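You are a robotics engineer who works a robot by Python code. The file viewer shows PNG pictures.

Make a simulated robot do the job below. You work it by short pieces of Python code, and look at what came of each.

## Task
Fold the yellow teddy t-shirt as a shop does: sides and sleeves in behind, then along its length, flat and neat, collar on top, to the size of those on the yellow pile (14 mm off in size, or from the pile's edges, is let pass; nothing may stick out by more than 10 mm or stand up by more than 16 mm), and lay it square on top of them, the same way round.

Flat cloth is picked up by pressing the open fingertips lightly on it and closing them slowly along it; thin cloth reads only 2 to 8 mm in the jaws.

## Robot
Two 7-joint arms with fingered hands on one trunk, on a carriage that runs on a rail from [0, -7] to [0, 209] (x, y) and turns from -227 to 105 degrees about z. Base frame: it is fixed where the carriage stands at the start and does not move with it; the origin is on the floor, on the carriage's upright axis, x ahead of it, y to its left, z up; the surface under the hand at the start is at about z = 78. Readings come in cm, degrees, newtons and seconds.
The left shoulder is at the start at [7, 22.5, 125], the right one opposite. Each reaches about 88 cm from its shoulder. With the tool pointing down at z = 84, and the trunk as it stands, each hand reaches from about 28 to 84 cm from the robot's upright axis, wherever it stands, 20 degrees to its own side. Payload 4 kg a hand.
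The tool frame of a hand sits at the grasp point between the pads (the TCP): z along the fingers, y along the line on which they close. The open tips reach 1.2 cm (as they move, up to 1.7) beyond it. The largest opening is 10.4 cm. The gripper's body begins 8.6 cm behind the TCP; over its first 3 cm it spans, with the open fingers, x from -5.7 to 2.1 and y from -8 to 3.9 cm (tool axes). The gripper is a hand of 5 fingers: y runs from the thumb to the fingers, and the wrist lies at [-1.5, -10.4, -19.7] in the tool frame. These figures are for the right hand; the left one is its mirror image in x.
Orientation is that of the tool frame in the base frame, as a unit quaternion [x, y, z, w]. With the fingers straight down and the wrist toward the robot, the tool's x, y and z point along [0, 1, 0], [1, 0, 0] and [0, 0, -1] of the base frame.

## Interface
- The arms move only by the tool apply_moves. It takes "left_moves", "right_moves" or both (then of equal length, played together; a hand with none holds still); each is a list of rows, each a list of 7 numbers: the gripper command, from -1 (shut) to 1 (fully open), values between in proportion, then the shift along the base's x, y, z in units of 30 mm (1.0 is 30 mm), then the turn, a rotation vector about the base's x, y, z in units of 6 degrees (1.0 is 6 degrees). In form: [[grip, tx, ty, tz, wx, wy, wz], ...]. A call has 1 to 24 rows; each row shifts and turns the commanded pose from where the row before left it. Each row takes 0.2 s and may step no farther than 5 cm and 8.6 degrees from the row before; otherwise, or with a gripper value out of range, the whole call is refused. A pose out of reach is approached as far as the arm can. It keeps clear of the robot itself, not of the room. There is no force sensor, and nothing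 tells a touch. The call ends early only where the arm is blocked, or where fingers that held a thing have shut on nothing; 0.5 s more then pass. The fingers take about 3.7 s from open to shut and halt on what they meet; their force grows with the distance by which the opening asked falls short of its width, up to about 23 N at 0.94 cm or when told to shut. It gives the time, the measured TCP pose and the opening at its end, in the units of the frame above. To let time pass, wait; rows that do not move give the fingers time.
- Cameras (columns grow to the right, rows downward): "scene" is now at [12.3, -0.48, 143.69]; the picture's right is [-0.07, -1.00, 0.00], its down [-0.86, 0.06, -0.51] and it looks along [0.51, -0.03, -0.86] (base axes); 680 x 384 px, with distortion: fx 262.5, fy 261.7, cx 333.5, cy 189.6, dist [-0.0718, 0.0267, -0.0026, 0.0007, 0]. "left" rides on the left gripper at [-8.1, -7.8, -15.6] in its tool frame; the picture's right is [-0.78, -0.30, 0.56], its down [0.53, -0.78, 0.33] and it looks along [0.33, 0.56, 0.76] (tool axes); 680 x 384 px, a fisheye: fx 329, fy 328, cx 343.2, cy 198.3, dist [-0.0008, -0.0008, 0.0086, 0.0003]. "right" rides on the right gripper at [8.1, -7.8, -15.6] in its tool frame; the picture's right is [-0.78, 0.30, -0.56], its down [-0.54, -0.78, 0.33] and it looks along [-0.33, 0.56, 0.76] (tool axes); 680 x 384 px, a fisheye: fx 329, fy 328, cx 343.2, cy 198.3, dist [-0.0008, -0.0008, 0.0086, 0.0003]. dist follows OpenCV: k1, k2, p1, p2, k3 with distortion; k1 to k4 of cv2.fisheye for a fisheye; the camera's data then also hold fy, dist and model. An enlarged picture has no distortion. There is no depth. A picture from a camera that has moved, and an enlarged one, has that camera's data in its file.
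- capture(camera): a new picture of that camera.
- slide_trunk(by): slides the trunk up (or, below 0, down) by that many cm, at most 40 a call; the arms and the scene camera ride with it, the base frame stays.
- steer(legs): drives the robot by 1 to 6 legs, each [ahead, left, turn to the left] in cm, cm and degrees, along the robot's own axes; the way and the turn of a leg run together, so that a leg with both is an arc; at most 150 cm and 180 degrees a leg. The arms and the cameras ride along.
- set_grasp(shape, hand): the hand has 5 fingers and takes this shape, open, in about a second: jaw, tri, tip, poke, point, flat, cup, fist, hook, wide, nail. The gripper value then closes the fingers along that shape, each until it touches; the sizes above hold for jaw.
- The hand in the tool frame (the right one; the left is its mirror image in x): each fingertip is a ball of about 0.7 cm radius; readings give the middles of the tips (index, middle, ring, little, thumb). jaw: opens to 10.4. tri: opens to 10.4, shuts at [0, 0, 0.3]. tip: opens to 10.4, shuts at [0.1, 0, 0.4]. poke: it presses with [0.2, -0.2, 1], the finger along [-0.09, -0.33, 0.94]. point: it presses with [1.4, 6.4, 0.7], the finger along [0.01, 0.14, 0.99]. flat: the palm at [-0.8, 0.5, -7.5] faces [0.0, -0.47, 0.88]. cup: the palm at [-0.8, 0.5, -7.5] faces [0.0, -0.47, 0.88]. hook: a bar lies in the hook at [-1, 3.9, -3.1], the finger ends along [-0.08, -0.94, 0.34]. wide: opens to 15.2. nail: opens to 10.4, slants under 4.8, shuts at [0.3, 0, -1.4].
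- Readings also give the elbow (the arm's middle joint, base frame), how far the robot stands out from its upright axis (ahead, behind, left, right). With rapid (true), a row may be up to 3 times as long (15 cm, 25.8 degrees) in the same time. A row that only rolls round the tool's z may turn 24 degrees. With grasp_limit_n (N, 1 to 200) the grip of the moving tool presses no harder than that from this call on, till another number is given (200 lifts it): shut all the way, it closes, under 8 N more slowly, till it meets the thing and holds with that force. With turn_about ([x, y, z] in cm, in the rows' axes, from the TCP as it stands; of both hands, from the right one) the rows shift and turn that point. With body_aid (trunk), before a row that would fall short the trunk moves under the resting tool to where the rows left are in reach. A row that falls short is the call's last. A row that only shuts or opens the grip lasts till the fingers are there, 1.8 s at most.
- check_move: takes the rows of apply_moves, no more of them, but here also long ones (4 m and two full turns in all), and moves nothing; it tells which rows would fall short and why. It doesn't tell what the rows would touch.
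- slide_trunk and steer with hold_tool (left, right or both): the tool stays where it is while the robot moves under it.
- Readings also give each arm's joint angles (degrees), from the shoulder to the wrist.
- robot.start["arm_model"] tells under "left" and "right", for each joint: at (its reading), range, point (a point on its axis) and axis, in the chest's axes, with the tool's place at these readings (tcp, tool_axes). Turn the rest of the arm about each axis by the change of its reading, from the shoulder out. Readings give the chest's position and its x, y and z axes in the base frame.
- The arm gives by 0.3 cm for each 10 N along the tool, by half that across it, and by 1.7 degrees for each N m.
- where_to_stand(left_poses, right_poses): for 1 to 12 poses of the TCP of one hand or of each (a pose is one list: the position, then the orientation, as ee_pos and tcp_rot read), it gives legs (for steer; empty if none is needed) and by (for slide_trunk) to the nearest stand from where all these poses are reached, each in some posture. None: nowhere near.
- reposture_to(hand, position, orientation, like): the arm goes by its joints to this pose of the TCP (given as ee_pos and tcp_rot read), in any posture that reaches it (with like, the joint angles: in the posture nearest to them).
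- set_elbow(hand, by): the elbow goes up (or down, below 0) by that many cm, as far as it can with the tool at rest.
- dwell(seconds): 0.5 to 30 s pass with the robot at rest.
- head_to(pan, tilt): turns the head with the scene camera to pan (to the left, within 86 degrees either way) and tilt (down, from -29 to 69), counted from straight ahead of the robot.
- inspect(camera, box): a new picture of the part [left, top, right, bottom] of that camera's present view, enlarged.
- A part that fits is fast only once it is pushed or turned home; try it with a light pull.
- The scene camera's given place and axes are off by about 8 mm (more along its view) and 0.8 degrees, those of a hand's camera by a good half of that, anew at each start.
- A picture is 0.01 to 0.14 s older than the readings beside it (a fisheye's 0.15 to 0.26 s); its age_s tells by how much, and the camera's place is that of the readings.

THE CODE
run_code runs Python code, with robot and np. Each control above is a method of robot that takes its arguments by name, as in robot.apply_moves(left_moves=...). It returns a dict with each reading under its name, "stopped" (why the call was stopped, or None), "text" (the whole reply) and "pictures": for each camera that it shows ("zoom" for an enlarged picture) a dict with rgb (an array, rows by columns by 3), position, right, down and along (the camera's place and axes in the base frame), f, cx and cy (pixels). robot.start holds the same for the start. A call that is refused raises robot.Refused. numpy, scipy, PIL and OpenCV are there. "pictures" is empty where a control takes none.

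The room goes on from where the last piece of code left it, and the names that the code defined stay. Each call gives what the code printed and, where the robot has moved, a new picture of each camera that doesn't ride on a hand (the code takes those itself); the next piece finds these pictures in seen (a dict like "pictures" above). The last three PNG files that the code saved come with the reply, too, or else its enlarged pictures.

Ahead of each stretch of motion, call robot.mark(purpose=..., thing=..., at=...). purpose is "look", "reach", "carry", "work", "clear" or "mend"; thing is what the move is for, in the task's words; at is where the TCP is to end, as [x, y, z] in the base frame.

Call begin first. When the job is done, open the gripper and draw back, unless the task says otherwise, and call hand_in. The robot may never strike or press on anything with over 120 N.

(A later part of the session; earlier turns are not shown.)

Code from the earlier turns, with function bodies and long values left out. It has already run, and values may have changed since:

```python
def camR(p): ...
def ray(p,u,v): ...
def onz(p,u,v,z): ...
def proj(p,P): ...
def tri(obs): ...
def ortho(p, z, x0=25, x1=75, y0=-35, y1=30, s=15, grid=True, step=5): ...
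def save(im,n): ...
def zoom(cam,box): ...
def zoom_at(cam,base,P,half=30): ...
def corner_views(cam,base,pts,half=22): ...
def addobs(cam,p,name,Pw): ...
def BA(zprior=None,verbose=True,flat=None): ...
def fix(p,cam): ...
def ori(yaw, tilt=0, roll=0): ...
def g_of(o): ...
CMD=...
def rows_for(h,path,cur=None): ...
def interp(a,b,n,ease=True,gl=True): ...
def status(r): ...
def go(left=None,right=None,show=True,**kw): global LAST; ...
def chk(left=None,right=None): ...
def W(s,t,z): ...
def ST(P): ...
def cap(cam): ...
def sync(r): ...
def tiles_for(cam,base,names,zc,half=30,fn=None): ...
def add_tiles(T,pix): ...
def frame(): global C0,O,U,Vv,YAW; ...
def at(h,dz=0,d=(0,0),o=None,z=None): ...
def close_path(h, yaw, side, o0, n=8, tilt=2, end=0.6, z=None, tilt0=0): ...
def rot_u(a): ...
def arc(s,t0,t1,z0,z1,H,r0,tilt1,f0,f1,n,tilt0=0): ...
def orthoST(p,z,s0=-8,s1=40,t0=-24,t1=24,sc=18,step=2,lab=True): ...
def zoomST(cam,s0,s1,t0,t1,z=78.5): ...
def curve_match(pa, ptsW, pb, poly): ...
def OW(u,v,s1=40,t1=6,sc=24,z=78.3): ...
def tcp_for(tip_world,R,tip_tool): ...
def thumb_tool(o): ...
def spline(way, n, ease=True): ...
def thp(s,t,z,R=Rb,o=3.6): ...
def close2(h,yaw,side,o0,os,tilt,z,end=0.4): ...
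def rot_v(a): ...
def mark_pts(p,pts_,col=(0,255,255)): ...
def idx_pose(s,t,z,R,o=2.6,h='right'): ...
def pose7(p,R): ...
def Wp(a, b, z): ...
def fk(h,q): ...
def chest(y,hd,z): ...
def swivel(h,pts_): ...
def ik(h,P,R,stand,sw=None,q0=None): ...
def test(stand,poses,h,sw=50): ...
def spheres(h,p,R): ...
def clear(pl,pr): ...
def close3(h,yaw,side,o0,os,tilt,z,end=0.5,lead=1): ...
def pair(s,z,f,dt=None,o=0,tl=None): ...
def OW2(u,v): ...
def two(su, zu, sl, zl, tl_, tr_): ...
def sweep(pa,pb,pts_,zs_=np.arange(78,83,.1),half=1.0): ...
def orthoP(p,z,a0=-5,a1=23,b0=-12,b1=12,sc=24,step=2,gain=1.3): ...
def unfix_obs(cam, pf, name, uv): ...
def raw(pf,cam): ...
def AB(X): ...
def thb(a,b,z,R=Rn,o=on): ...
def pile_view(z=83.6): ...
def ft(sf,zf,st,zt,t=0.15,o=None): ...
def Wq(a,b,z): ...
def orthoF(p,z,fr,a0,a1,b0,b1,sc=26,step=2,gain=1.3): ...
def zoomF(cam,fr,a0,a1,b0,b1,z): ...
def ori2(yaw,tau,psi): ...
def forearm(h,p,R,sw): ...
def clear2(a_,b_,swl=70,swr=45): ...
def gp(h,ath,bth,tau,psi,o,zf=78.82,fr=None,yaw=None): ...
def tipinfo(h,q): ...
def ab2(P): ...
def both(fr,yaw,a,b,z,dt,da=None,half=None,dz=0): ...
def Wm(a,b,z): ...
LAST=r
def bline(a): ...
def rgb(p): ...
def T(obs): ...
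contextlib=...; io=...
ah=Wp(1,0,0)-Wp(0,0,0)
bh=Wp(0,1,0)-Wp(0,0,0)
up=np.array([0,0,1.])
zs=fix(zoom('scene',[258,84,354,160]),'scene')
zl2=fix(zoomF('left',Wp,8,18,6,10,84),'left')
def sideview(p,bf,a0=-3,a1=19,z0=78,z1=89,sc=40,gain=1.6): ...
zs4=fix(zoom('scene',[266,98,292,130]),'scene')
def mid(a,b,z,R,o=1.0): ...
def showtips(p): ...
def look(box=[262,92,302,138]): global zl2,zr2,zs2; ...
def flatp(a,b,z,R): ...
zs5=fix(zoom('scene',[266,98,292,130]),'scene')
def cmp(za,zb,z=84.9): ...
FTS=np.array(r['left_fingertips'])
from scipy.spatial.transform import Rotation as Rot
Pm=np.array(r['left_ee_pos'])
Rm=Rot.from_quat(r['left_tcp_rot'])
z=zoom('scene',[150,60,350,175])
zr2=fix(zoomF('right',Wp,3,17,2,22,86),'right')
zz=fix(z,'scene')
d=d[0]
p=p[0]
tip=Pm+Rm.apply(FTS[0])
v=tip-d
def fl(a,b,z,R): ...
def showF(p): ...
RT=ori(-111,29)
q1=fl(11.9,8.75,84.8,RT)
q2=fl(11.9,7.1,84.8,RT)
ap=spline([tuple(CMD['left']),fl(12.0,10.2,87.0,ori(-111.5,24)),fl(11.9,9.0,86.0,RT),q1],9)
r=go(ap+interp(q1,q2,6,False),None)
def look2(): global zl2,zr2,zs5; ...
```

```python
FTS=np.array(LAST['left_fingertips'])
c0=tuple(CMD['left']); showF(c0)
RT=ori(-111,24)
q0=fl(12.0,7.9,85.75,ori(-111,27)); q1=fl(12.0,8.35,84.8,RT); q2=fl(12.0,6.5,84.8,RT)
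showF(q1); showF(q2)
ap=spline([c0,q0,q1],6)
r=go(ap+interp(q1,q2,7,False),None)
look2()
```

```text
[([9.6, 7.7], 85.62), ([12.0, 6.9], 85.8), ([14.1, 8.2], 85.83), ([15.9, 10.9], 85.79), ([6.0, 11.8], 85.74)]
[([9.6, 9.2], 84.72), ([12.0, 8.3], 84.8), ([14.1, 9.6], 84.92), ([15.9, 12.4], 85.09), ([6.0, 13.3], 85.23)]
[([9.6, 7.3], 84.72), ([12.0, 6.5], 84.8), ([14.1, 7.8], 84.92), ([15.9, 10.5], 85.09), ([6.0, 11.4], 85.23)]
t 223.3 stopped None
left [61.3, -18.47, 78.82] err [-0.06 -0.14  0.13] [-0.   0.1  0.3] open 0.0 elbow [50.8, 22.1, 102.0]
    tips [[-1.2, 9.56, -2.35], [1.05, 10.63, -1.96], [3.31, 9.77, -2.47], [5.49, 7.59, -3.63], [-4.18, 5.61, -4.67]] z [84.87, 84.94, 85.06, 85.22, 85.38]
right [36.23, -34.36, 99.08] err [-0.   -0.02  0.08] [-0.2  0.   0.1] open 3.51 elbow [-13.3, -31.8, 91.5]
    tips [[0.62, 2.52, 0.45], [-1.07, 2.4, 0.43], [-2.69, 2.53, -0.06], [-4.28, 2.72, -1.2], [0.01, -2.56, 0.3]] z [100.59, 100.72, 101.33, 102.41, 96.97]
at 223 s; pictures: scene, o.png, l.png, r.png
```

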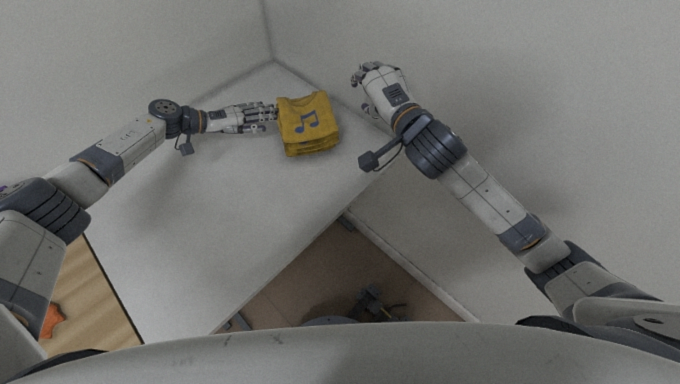

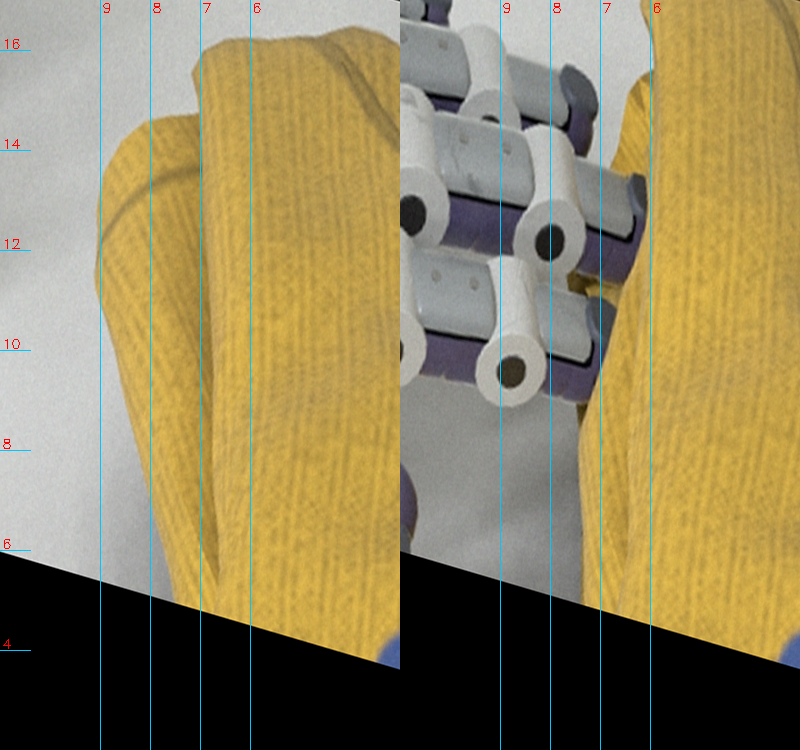

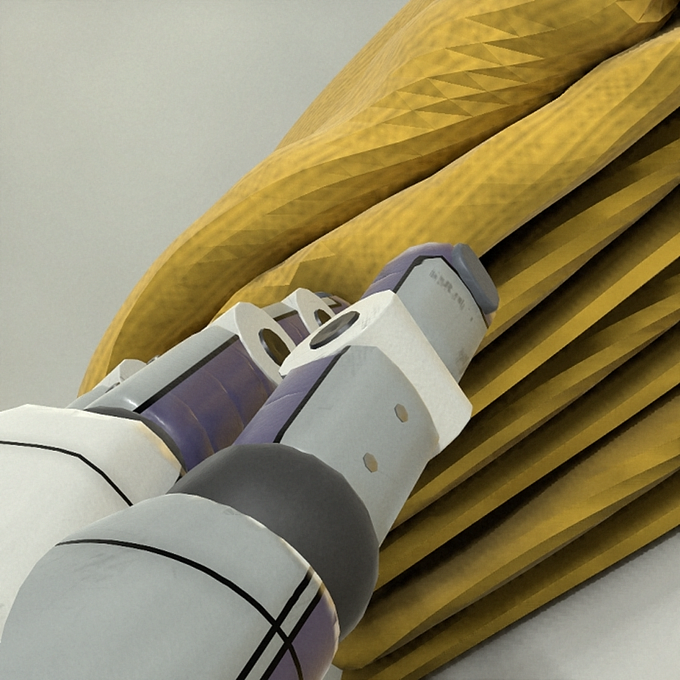

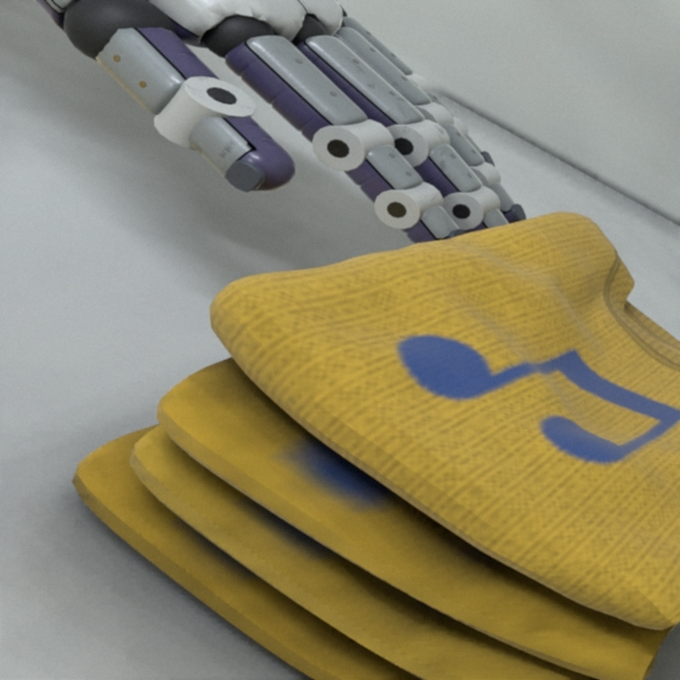

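```python
zs6=fix(zoom('scene',[258,84,354,160]),'scene')
o1=orthoP(zs,85.3); o2=orthoP(zs6,85.3)
save(np.hstack([o1,o2]),'o.png')
zs7=fix(zoom('scene',[264,90,300,122]),'scene'); save(np.clip(zs7['rgb']*1.5,0,255).astype(np.uint8),'z1.png')
zl3=fix(zoomF('left',Wp,7,17,4,8,86),'left') ; save(np.clip(zl3['rgb']*1.6,0,255).astype(np.uint8),'l.png')
```

```text
at 223 s; pictures: o.png, z1.png, l.png
```

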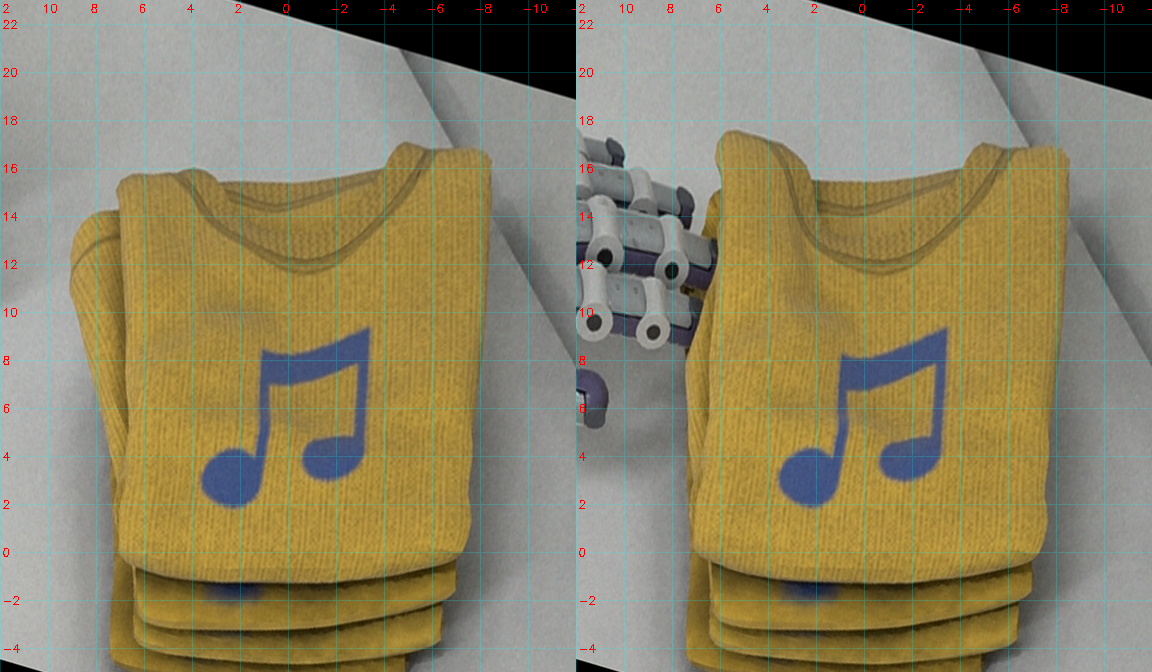

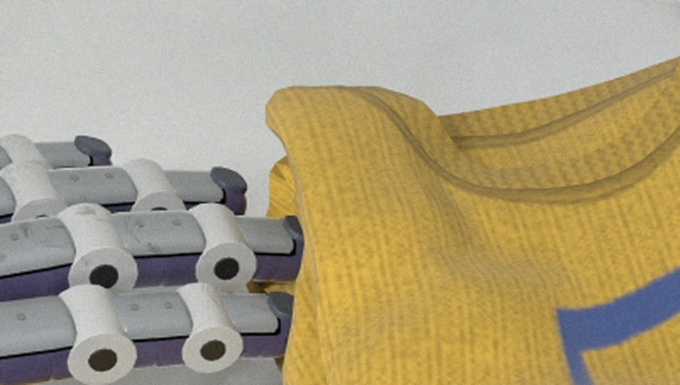

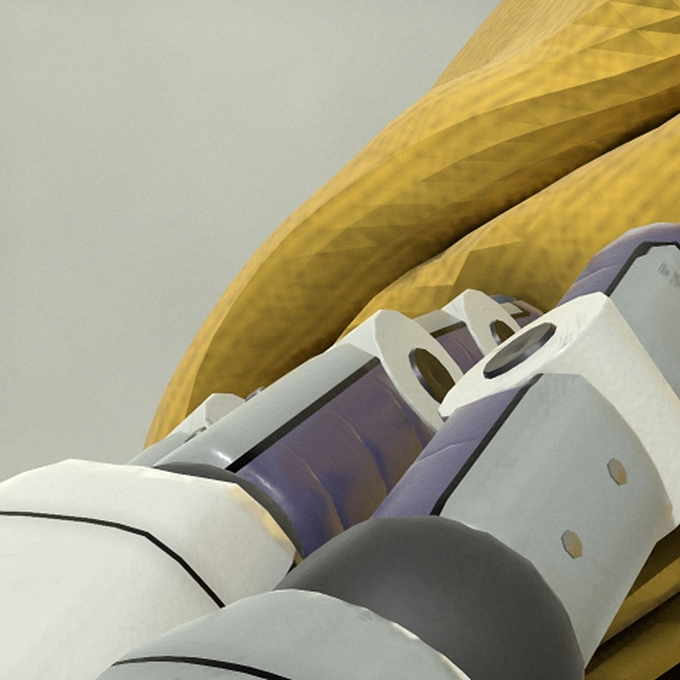

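```python
c0=tuple(CMD['left'])
way=[c0,fl(12.0,8.6,85.0,RT),fl(12.0,10.6,85.9,RT),fl(12.0,11.2,86.8,RT)]
r=go(spline(way,8),None)
look2()
zs6=fix(zoom('scene',[258,84,354,160]),'scene')
save(np.hstack([orthoP(zs,85.3),orthoP(zs6,85.3)]),'r.png')
```

```text
t 225.4 stopped None
left [63.56, -14.32, 80.79] err [-0.08 -0.1   0.1 ] [ 0.  -0.1  0.3] open 0.0 elbow [51.4, 25.3, 103.3]
    tips [[-1.2, 9.56, -2.35], [1.08, 10.66, -1.95], [3.31, 9.77, -2.47], [5.49, 7.59, -3.63], [-4.18, 5.61, -4.67]] z [86.82, 86.9, 87.01, 87.19, 87.33]
right [36.22, -34.35, 99.08] err [-0.01 -0.01  0.08] [-0.2  0.   0.1] open 3.51 elbow [-13.3, -31.8, 91.5]
    tips [[0.62, 2.52, 0.45], [-1.07, 2.4, 0.43], [-2.69, 2.53, -0.06], [-4.28, 2.72, -1.2], [0.01, -2.56, 0.3]] z [100.59, 100.72, 101.33, 102.41, 96.97]
at 225 s; pictures: scene, o.png, l.png, r.png
```

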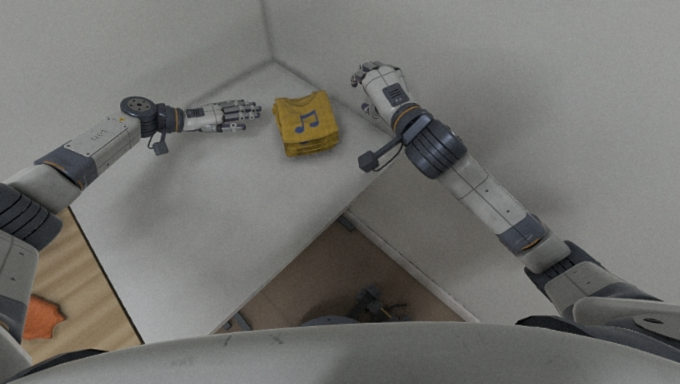

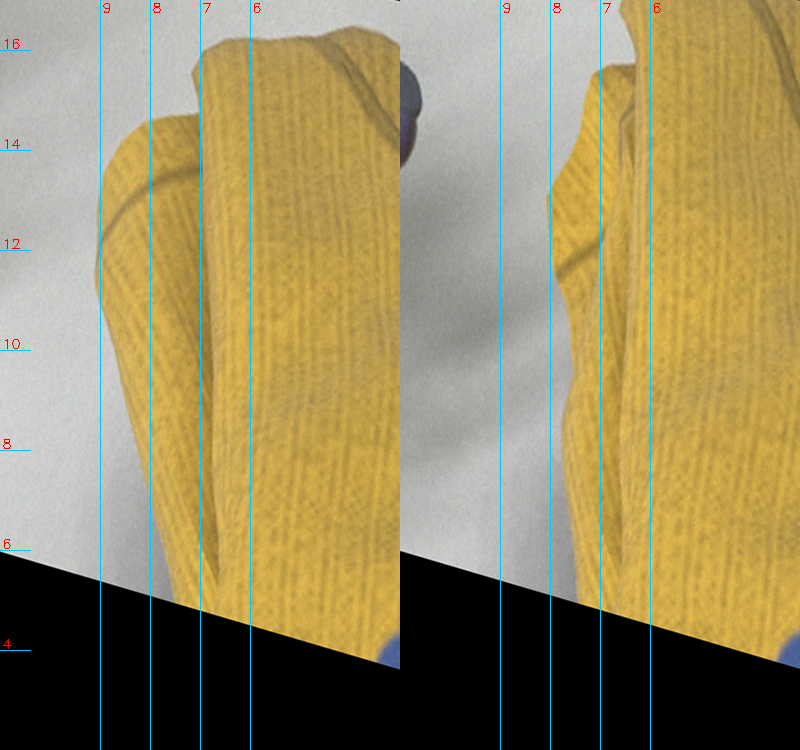

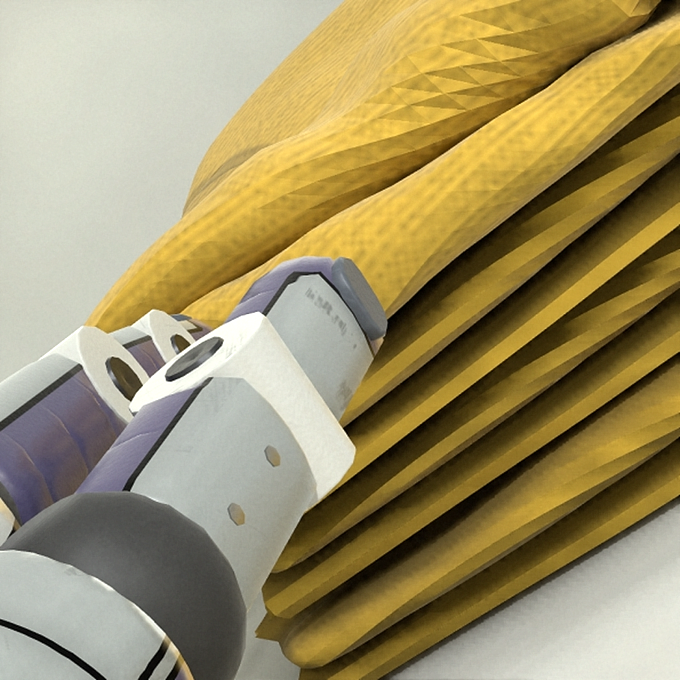

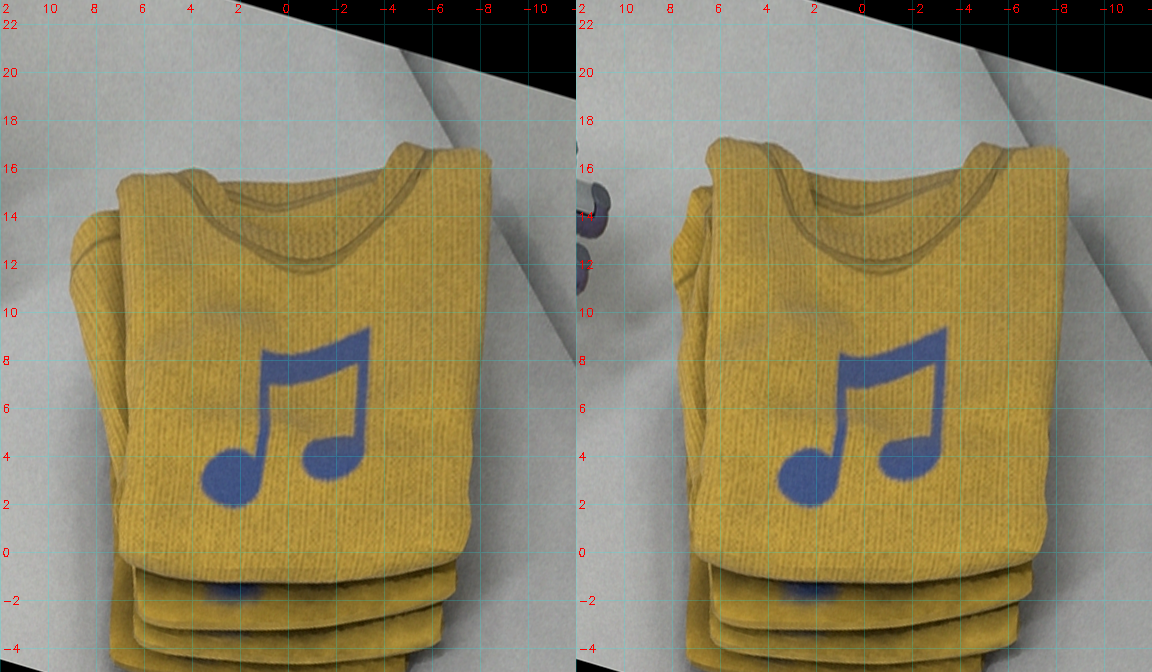

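```python
zl3=fix(zoomF('left',Wp,-1,17,4,8,85.5),'left')
save(sideview(zl3,lambda A:A*0+5.5,z0=82,z1=90),'l.png')
zr2=fix(zoomF('right',Wp,0,17,-2,9,86),'right'); im=np.clip(zr2['rgb']*1.5,0,255).astype(np.uint8)
save(im,'r.png')
# right-hand pinch reach
RP=ori(-22,-4)
tip=np.array([0,0,0.35])
def rp(a,b,z,o,R=RP): return (Wp(a,b,z)-R.apply(tip),R,o)
way=[tuple(CMD['right']),(Wp(3,-2,97),ori(-24,22),3.8),rp(10.6,4.3,90.5,3.8),rp(10.6,4.3,86.4,3.8)]
pr=spline(way,14)
c=chk(None,pr)
print(clear([tuple(CMD['left'])]*len(pr),pr))
```

```text
every row is in reach
right fingertips at the last pose, as now bent (base frame): [[59.4, -28.7, 86.2], [58.7, -30.2, 86.2], [58.1, -31.7, 86.6], [57.8, -33.3, 87.8], [54.4, -27.3, 86.7]]
[np.float64(32.4), np.float64(30.9), np.float64(29.2), np.float64(27.3), np.float64(25.2), np.float64(23.2), np.float64(21.0), np.float64(18.6), np.float64(16.4), np.float64(14.7), np.float64(13.5), np.float64(13.0), np.float64(12.5), np.float64(12.1)]
at 225 s; pictures: scene, l.png, r.png
```

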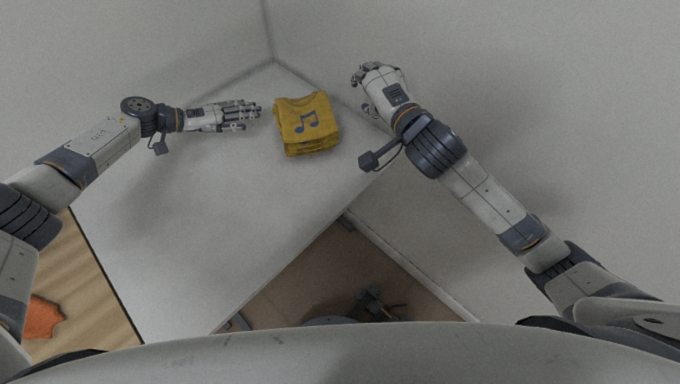

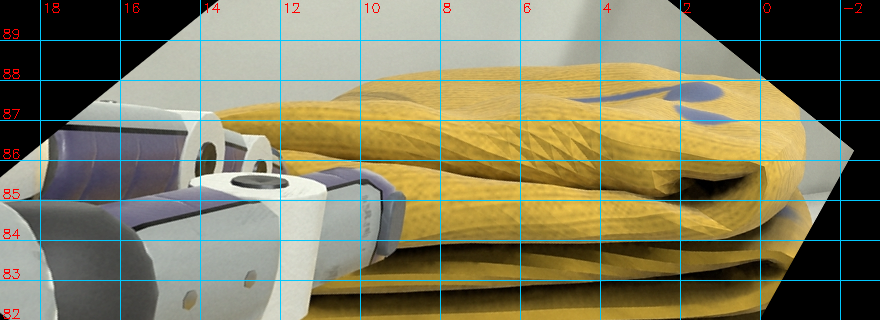

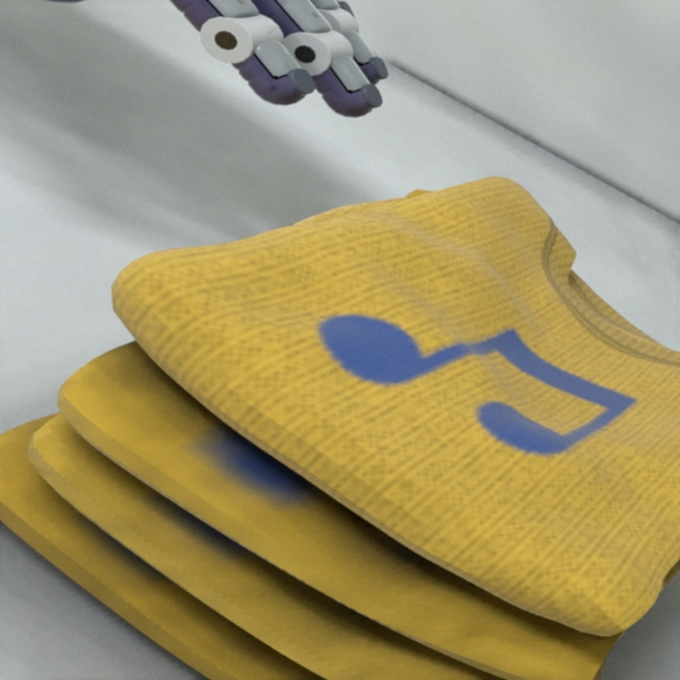

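```python
RP=ori(-22,-1)
g0=rp(11.6,4.4,86.7,3.0,RP)
way=[tuple(CMD['right']),(Wp(3.5,-2,97),ori(-24,22),3.3),rp(11.3,4.2,90.8,3.0,RP),g0]
pr=spline(way,15)
g1=rp(10.2,4.25,86.7,0.0,RP)
cl=interp(g0,g1,8,False)
c=chk(None,pr+cl)
if 'every row is in reach' in c['text']:
    robot.mark(purpose="reach",thing="left shoulder of the folded t-shirt, to lift it off the hem flap",at=[float(v) for v in g0[0]])
    r=go(None,pr)
    r=go(None,cl+[g1],grasp_limit_n=9)
    zl3=fix(zoomF('left',Wp,3,17,2,8,87),'left'); save(np.clip(zl3['rgb']*1.6,0,255).astype(np.uint8),'l.png')
    zr2=fix(zoomF('right',Wp,5,17,-1,10,86.5),'right'); save(np.clip(zr2['rgb']*1.5,0,255).astype(np.uint8),'r.png')
    zs6=fix(zoom('scene',[248,74,354,160]),'scene'); save(np.clip(zs6['rgb']*1.3,0,255).astype(np.uint8),'z1.png')
```

```text
every row is in reach
right fingertips at the last pose, as now bent (base frame): [[59.0, -28.5, 86.7], [58.4, -30.1, 86.7], [57.8, -31.6, 87.1], [57.4, -33.1, 88.3], [54.1, -27.2, 86.9]]
t 228.9 stopped None
left [63.57, -14.32, 80.81] err [-0.07 -0.1   0.12] [ 0.  -0.1  0.3] open 0.0 elbow [51.4, 25.2, 103.4]
    tips [[-1.2, 9.56, -2.35], [1.08, 10.66, -1.95], [3.31, 9.77, -2.47], [5.49, 7.59, -3.63], [-4.18, 5.61, -4.67]] z [86.84, 86.92, 87.03, 87.21, 87.35]
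right [57.75, -28.72, 87.18] err [-0.03 -0.04  0.13] [ 0.2 -0.1 -0.2] open 3.03 elbow [15.9, -28.4, 105.1]
    tips [[0.57, 2.17, 0.41], [-1.04, 2.18, 0.39], [-2.72, 2.32, -0.1], [-4.25, 2.58, -1.21], [-0.08, -2.35, 0.31]] z [86.74, 86.75, 87.23, 88.33, 86.91]
t 231.3 stopped None
left [63.56, -14.32, 80.79] err [-0.08 -0.1   0.1 ] [ 0.  -0.1  0.3] open 0.0 elbow [51.4, 25.3, 103.3]
    tips [[-1.2, 9.56, -2.35], [1.08, 10.66, -1.95], [3.31, 9.77, -2.47], [5.49, 7.59, -3.63], [-4.18, 5.61, -4.67]] z [86.82, 86.9, 87.01, 87.19, 87.33]
right [56.55, -28.17, 87.11] err [ 0.06 -0.04  0.06] [ 0.1 -0.  -0.2] open 0.93 elbow [14.8, -29.6, 104.7]
    tips [[0.62, 0.91, 0.33], [-1.12, 1.08, 0.29], [-2.68, 0.88, 0.04], [-4.3, 1.13, -1.23], [0.11, -0.18, -0.05]] z [86.77, 86.8, 87.05, 88.31, 87.16]
at 231 s; pictures: scene, l.png, r.png, z1.png
```

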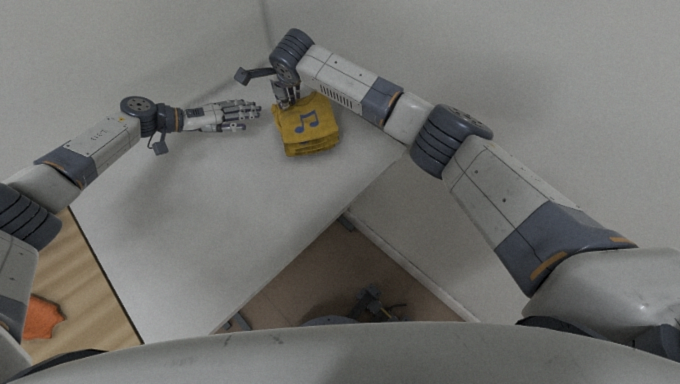

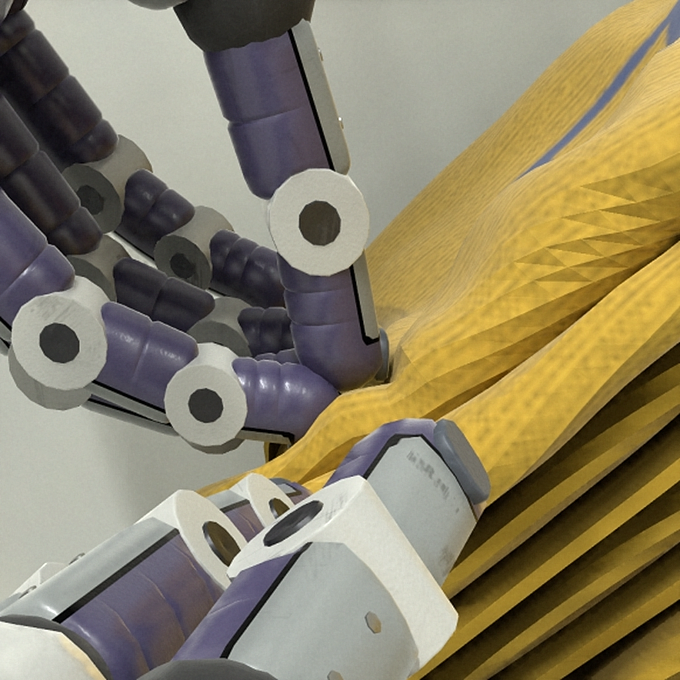

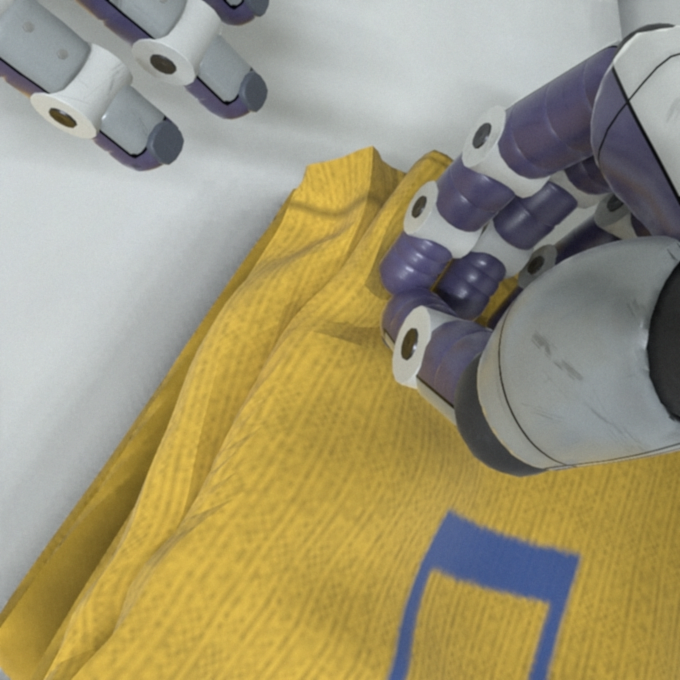

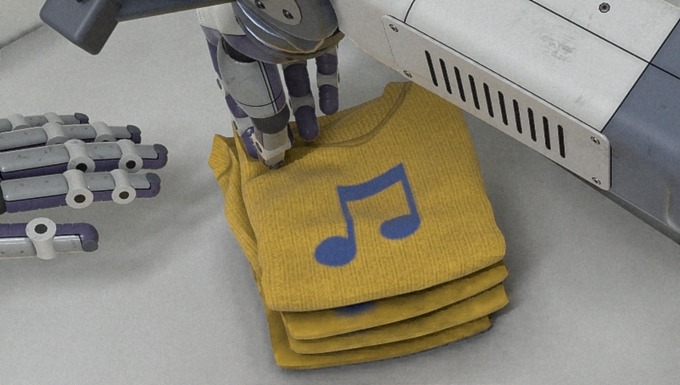

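```python
print(LAST["right joints allow a turn about the tool's z of"], LAST['right_joint angles'])
for roll in (-15,15):
    R=ori(-80,15,roll); print(roll,np.round(R.apply([-1.5,-10.4,-19.7]),1), np.round(R.apply([-2.7,0.8,0]),2))
res={}
for yaw,tilt,roll in((-80,15,15),(-80,15,-15),(-95,20,20),(-95,20,-20),(-105,20,25),(-105,20,-25),(-90,10,20),(-90,10,-20)):
    R=ori(yaw,tilt,roll)
    if R.apply([0,0,-1])[0]>ori(yaw,tilt,0).apply([0,0,-1])[0]: continue
    c0=tuple(CMD['right'])
    way=[c0,(c0[0]+2.5*up,ori(-30,2),1.5),rp(11.5,5.0,90,3.2,R),rp(11.8,5.4,86.7,3.2,R),rp(10.8,3.5,91.5,3.2,R)]
    with contextlib.redirect_stdout(io.StringIO()):
        c=chk(None,spline(way,23))
    print(yaw,tilt,roll,c['text'][:230].replace('\n',' | '))
```

```text
[50.0, -60.0] [67.5, 0.3, -67.1, 58.4, 39.1, -65.6, 35.3]
-15 [ 1.  15.5 16.1] [-2.47 -1.04  0.88]
15 [-9.  13.5 15.3] [-2.4  -1.39 -0.47]
-80 15 15 every row is in reach | right fingertips at the last pose, as now bent (base frame): [[57.3, -29.8, 92.0], [55.8, -30.4, 91.6], [54.1, -30.5, 91.4], [52.3, -30.8, 92.2], [56.6, -28.8, 91.9]]
-95 20 20 every row is in reach | right fingertips at the last pose, as now bent (base frame): [[57.1, -29.9, 92.1], [55.5, -30.1, 91.6], [53.9, -29.9, 91.3], [52.0, -29.7, 91.9], [56.6, -28.8, 91.8]]
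-105 20 25 right hand would fall short: row 14, 15, 16, 17, 18, 19, 20, 21 (row 14: the arm would meet the robot's body; short by 0.1 cm and 4.0 degrees; another posture of the arm reaches the last pose; with body_aid the robot looks for a p
-90 10 20 every row is in reach | right fingertips at the last pose, as now bent (base frame): [[57.2, -29.9, 92.0], [55.6, -30.2, 91.4], [54.0, -30.1, 91.1], [52.1, -30.2, 91.7], [56.6, -28.8, 91.9]]
at 231 s; pictures: scene
```

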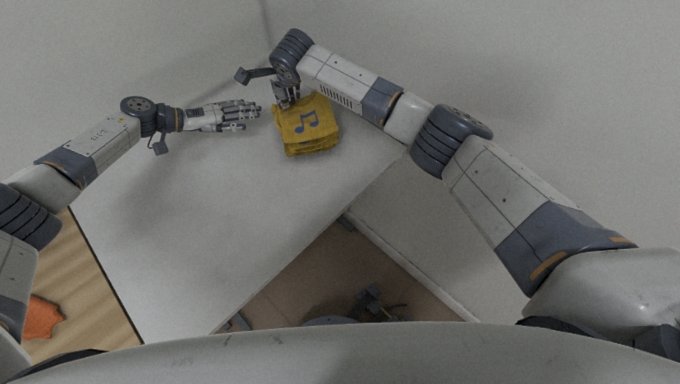

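```python
c0=tuple(CMD['right'])
best=None
for yaw,tilt,roll in((-90,6,12),(-90,6,16),(-90,6,20),(-90,10,20)):
    R=ori(yaw,tilt,roll)
    way=[c0,(c0[0]+2.2*up,ori(-30,0,1),0.8),rp(11.6,5.0,90.5,2.4,ori(-65,tilt*.7,roll*.7)),rp(12.2,5.5,89.3,3.2,R)]
    pr=spline(way,13)
    with contextlib.redirect_stdout(io.StringIO()):
        c=chk(None,pr+interp(way[-1],rp(12.3,5.6,86.4,3.2,R),3)+interp(rp(12.3,5.6,86.4,3.2,R),rp(11,3.3,91,3.2,R),4))
    print(yaw,tilt,roll,c['text'][:160].replace('\n',' | '))
    if 'every row is in reach' in c['text']: best=(R,pr); break
if best:
    RQ,pr=best
    robot.mark(purpose="mend",thing="left edge of the t-shirt's upper half, to lift it off the hem flap",at=[float(v) for v in rp(12.3,5.6,86.45,3.2,RQ)[0]])
    r=go(None,pr)
    zl3=fix(zoomF('left',Wp,3,17,2,8,87),'left'); save(np.clip(zl3['rgb']*1.6,0,255).astype(np.uint8),'l.png')
    zr2=fix(zoomF('right',Wp,4,17,0,11,86.5),'right'); save(np.clip(zr2['rgb']*1.5,0,255).astype(np.uint8),'r.png')
    zs6=fix(zoom('scene',[218,54,354,160]),'scene'); save(np.clip(zs6['rgb']*1.3,0,255).astype(np.uint8),'z1.png')
```

```text
-90 6 12 every row is in reach | right fingertips at the last pose, as now bent (base frame): [[57.3, -30.2, 91.3], [55.6, -30.5, 91.0], [54.0, -30.3, 90.9], [52.2, -30.4,
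t 234.5 stopped None
left [63.56, -14.32, 80.79] err [-0.08 -0.1   0.1 ] [ 0.  -0.1  0.3] open 0.0 elbow [51.41, 25.2, 103.3]
    tips [[-1.2, 9.56, -2.35], [1.08, 10.66, -1.95], [3.31, 9.77, -2.47], [5.49, 7.59, -3.63], [-4.18, 5.61, -4.67]] z [86.82, 86.9, 87.01, 87.19, 87.33]
right [58.73, -27.95, 89.75] err [-0.03  0.02  0.11] [ 0.1  0.  -0.2] open 3.21 elbow [21.6, -20.4, 109.8]
    tips [[0.58, 2.31, 0.42], [-1.1, 2.26, 0.45], [-2.69, 2.23, 0.0], [-4.19, 2.6, -1.12], [-0.04, -2.4, 0.31]] z [89.7, 89.32, 89.42, 90.24, 89.19]
at 234 s; pictures: scene, l.png, r.png, z1.png
```

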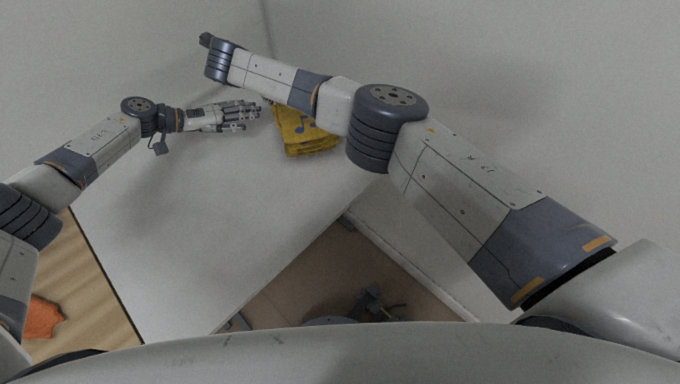

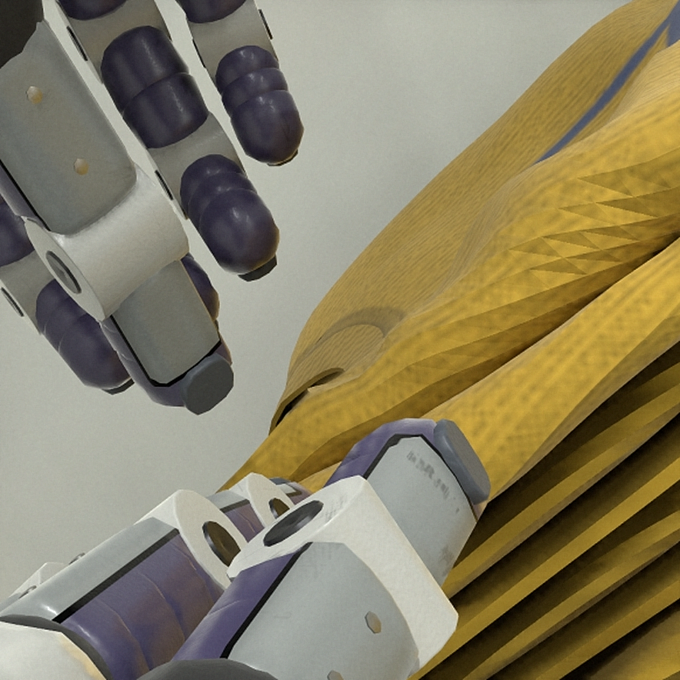

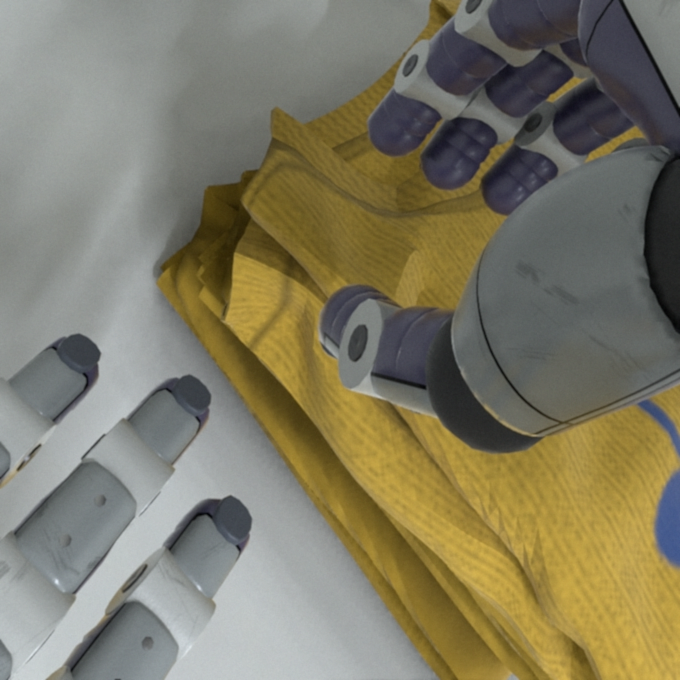

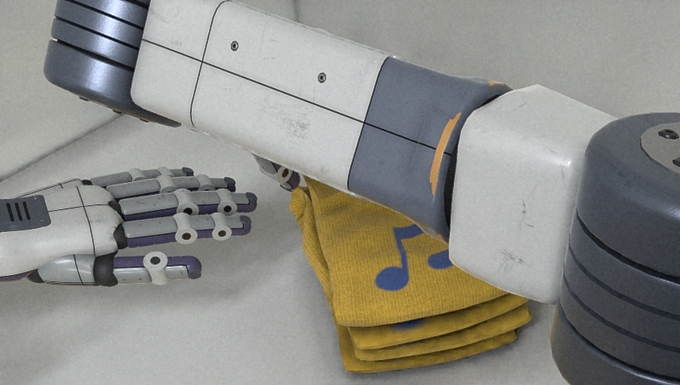

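```python
save(sideview(zl3,lambda A:A*0+5.8,a0=3,a1=17,z0=83,z1=90,sc=60),'l.png')
zs7=fix(zoom('scene',[262,98,300,135]),'scene')
im=cmp(zs4,zs7,85.8); save(im,'o.png')
o=orthoP(zr2,85.8,4,18,0,11,sc=50,step=1,gain=1.5); save(o,'r.png')
print(AB(zr2['position']),zr2['position'])
```

```text
[12.44551807 16.80949736] [ 64.5345014  -18.23178923 107.49691006]
at 234 s; pictures: l.png, o.png, r.png
```

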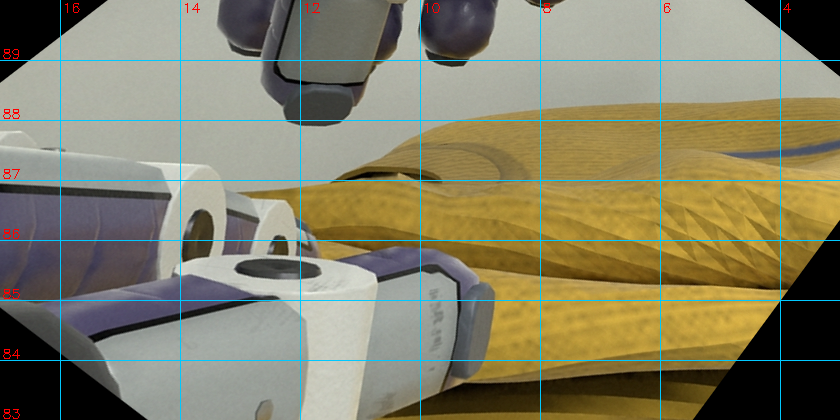

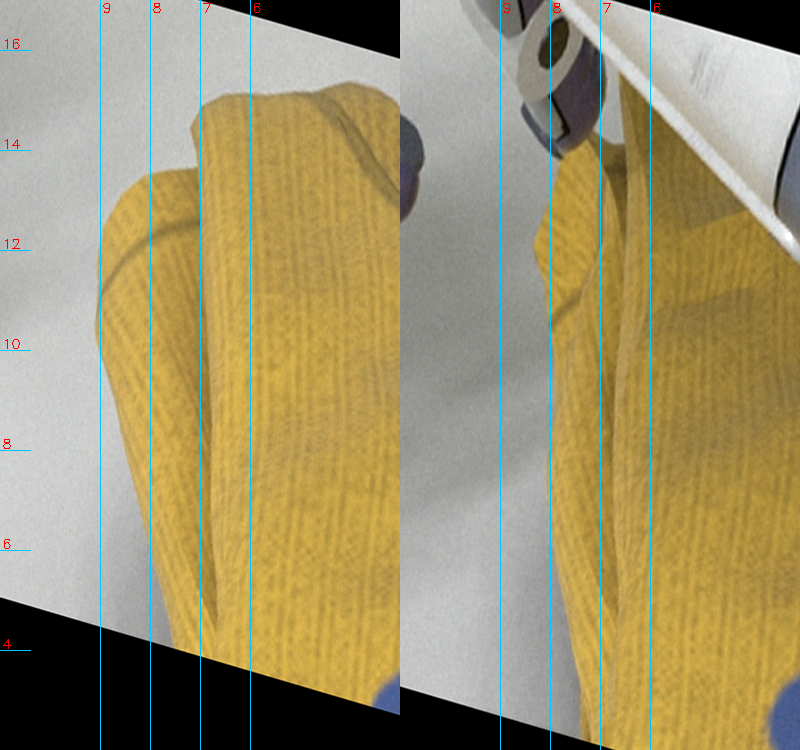

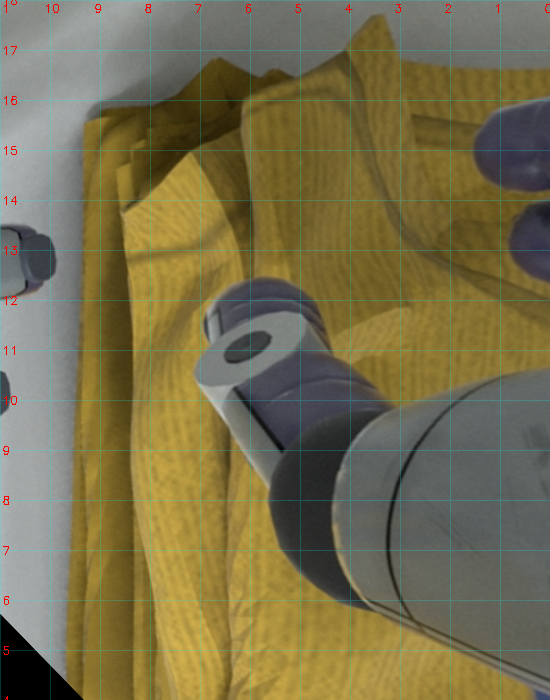

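```python
c0=tuple(CMD['right'])
for aa in (13.2,12.8,12.4):
    g0=rp(aa,4.85,86.15,4.4,RQ); g1=rp(aa-0.3,5.4,86.3,0.0,RQ)
    pr=spline([c0,rp(aa-0.1,4.95,88.0,4.4,RQ),g0],5)+interp(g0,g1,10,False)+[g1]
    with contextlib.redirect_stdout(io.StringIO()):
        c=chk(None,pr)
    print(aa,c['text'][:120])
    if 'every row is in reach' in c['text']:
        r=go(None,pr,grasp_limit_n=9); break
def look3():
    global zl3,zr2,zs7
    zl3=fix(zoomF('left',Wp,3,17,2,8,87),'left'); save(np.clip(zl3['rgb']*1.6,0,255).astype(np.uint8),'l.png')
    zr2=fix(zoomF('right',Wp,4,17,0,11,86),'right'); save(np.clip(zr2['rgb']*1.5,0,255).astype(np.uint8),'r.png')
    zs7=fix(zoom('scene',[248,84,354,160]),'scene'); save(np.clip(zs7['rgb']*1.3,0,255).astype(np.uint8),'z1.png')
look3()
```

```text
13.2 right hand would fall short: row 3, 4, 5 (row 3: the arm would meet the robot's body; short by 0.6 cm and 0.0 degrees; t
12.8 every row is in reach
right fingertips at the last pose, as now bent (base frame): [[59.6, -30.5, 86.7], [57.9, -30.6, 8
t 238.8 stopped None
left [63.57, -14.32, 80.79] err [-0.07 -0.1   0.1 ] [ 0.  -0.1  0.3] open 0.0 elbow [51.4, 25.3, 103.3]
    tips [[-1.2, 9.56, -2.35], [1.08, 10.66, -1.95], [3.31, 9.77, -2.47], [5.49, 7.59, -3.63], [-4.18, 5.61, -4.67]] z [86.82, 86.9, 87.01, 87.19, 87.33]
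right [58.95, -28.21, 86.78] err [-0.03 -0.01  0.14] [ 0.1  0.  -0.2] open 1.77 elbow [22.0, -19.3, 109.7]
    tips [[0.63, 1.33, 0.21], [-1.04, 1.56, 0.36], [-2.69, 1.2, 0.06], [-4.27, 1.34, -1.19], [0.18, -0.58, -0.05]] z [86.84, 86.37, 86.29, 87.19, 86.81]
at 239 s; pictures: scene, l.png, r.png, z1.png
```

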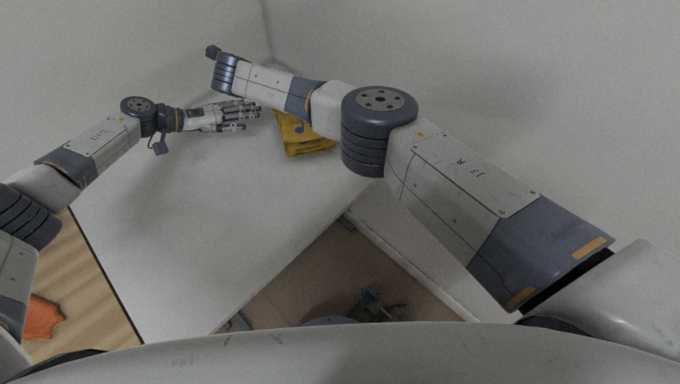

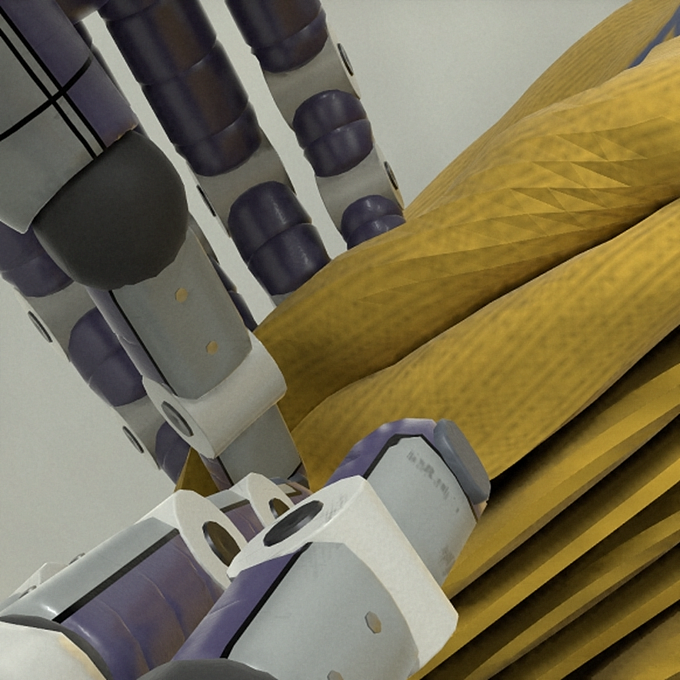

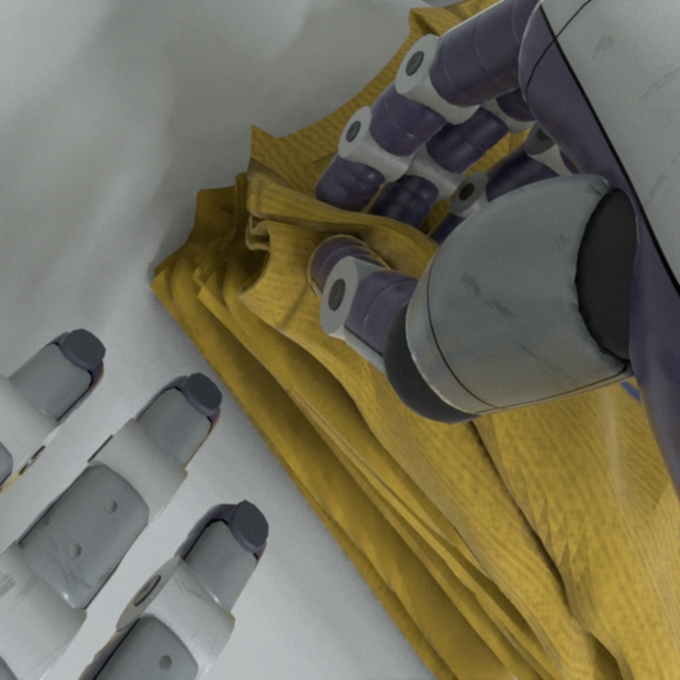

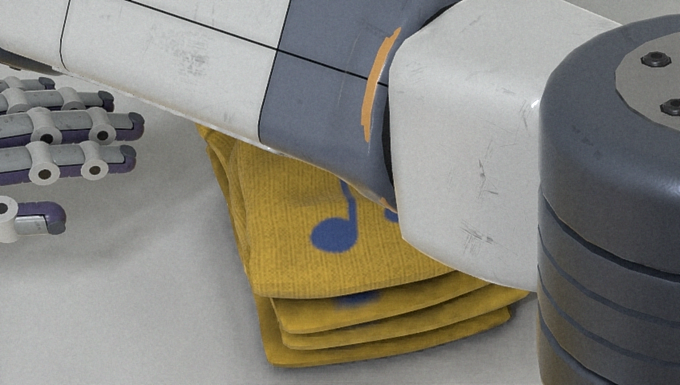

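```python
zr3=fix(zoomF('right',Wp,10,17,3,9,86),'right'); save(np.clip(zr3['rgb']*1.7,0,255).astype(np.uint8),'r.png')
o=orthoP(zr2,85.5,2,18,0,11,sc=50,step=1,gain=1.6); save(o,'o.png')
```

```text
at 239 s; pictures: r.png, o.png
```

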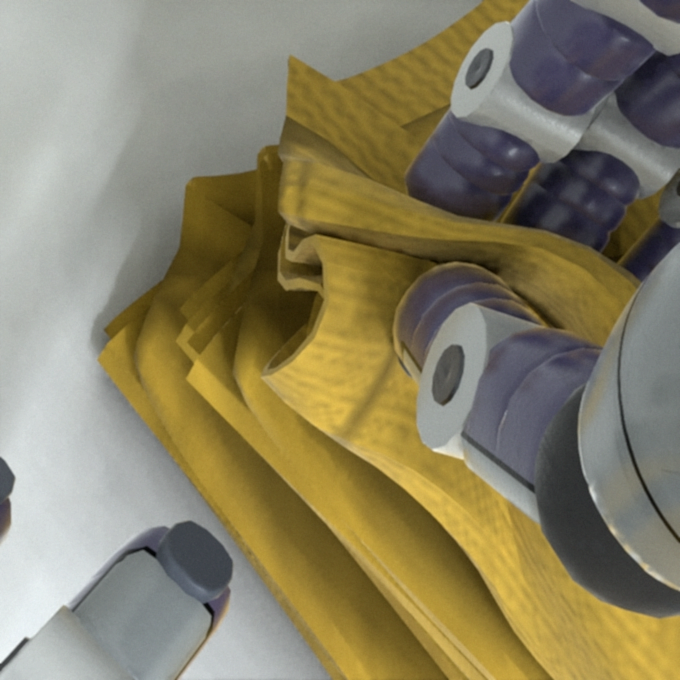

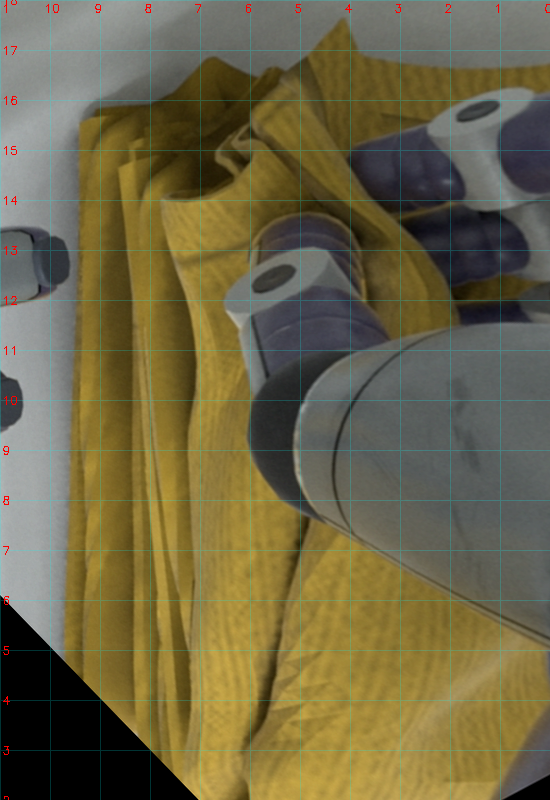

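```python
c0=tuple(CMD['right'])
s1=(c0[0]-1.7*bh-0.3*ah+0.6*up,c0[1],0.0)
cl0=tuple(CMD['left'])
m1=fl(12.3,8.3,85.9,RT)
robot.mark(purpose="mend",thing="hem flap of the folded t-shirt, to lay it flat under the upper half",at=[float(v) for v in s1[0]])
r=go(interp(cl0,m1,6),interp(c0,s1,6))
look3()
o=orthoP(zr2,84.5,2,18,0,11,sc=50,step=1,gain=1.6); save(o,'o.png')
```

```text
t 240.5 stopped None
left [62.41, -17.02, 79.9] err [-0.09 -0.11  0.11] [ 0.  -0.1  0.3] open 0.0 elbow [51.2, 23.2, 102.7]
    tips [[-1.2, 9.56, -2.35], [1.08, 10.66, -1.95], [3.31, 9.77, -2.47], [5.49, 7.59, -3.63], [-4.18, 5.61, -4.67]] z [85.93, 86.01, 86.12, 86.3, 86.44]
right [57.83, -29.58, 87.35] err [-0.06 -0.04  0.11] [ 0.1  0.  -0.2] open 1.26 elbow [21.0, -22.1, 109.7]
    tips [[0.62, 1.2, 0.22], [-1.01, 1.3, 0.29], [-2.74, 0.92, 0.02], [-4.2, 1.2, -1.23], [0.16, -0.5, 0.08]] z [87.39, 86.99, 86.86, 87.8, 87.25]
at 241 s; pictures: scene, r.png, z1.png, o.png
```

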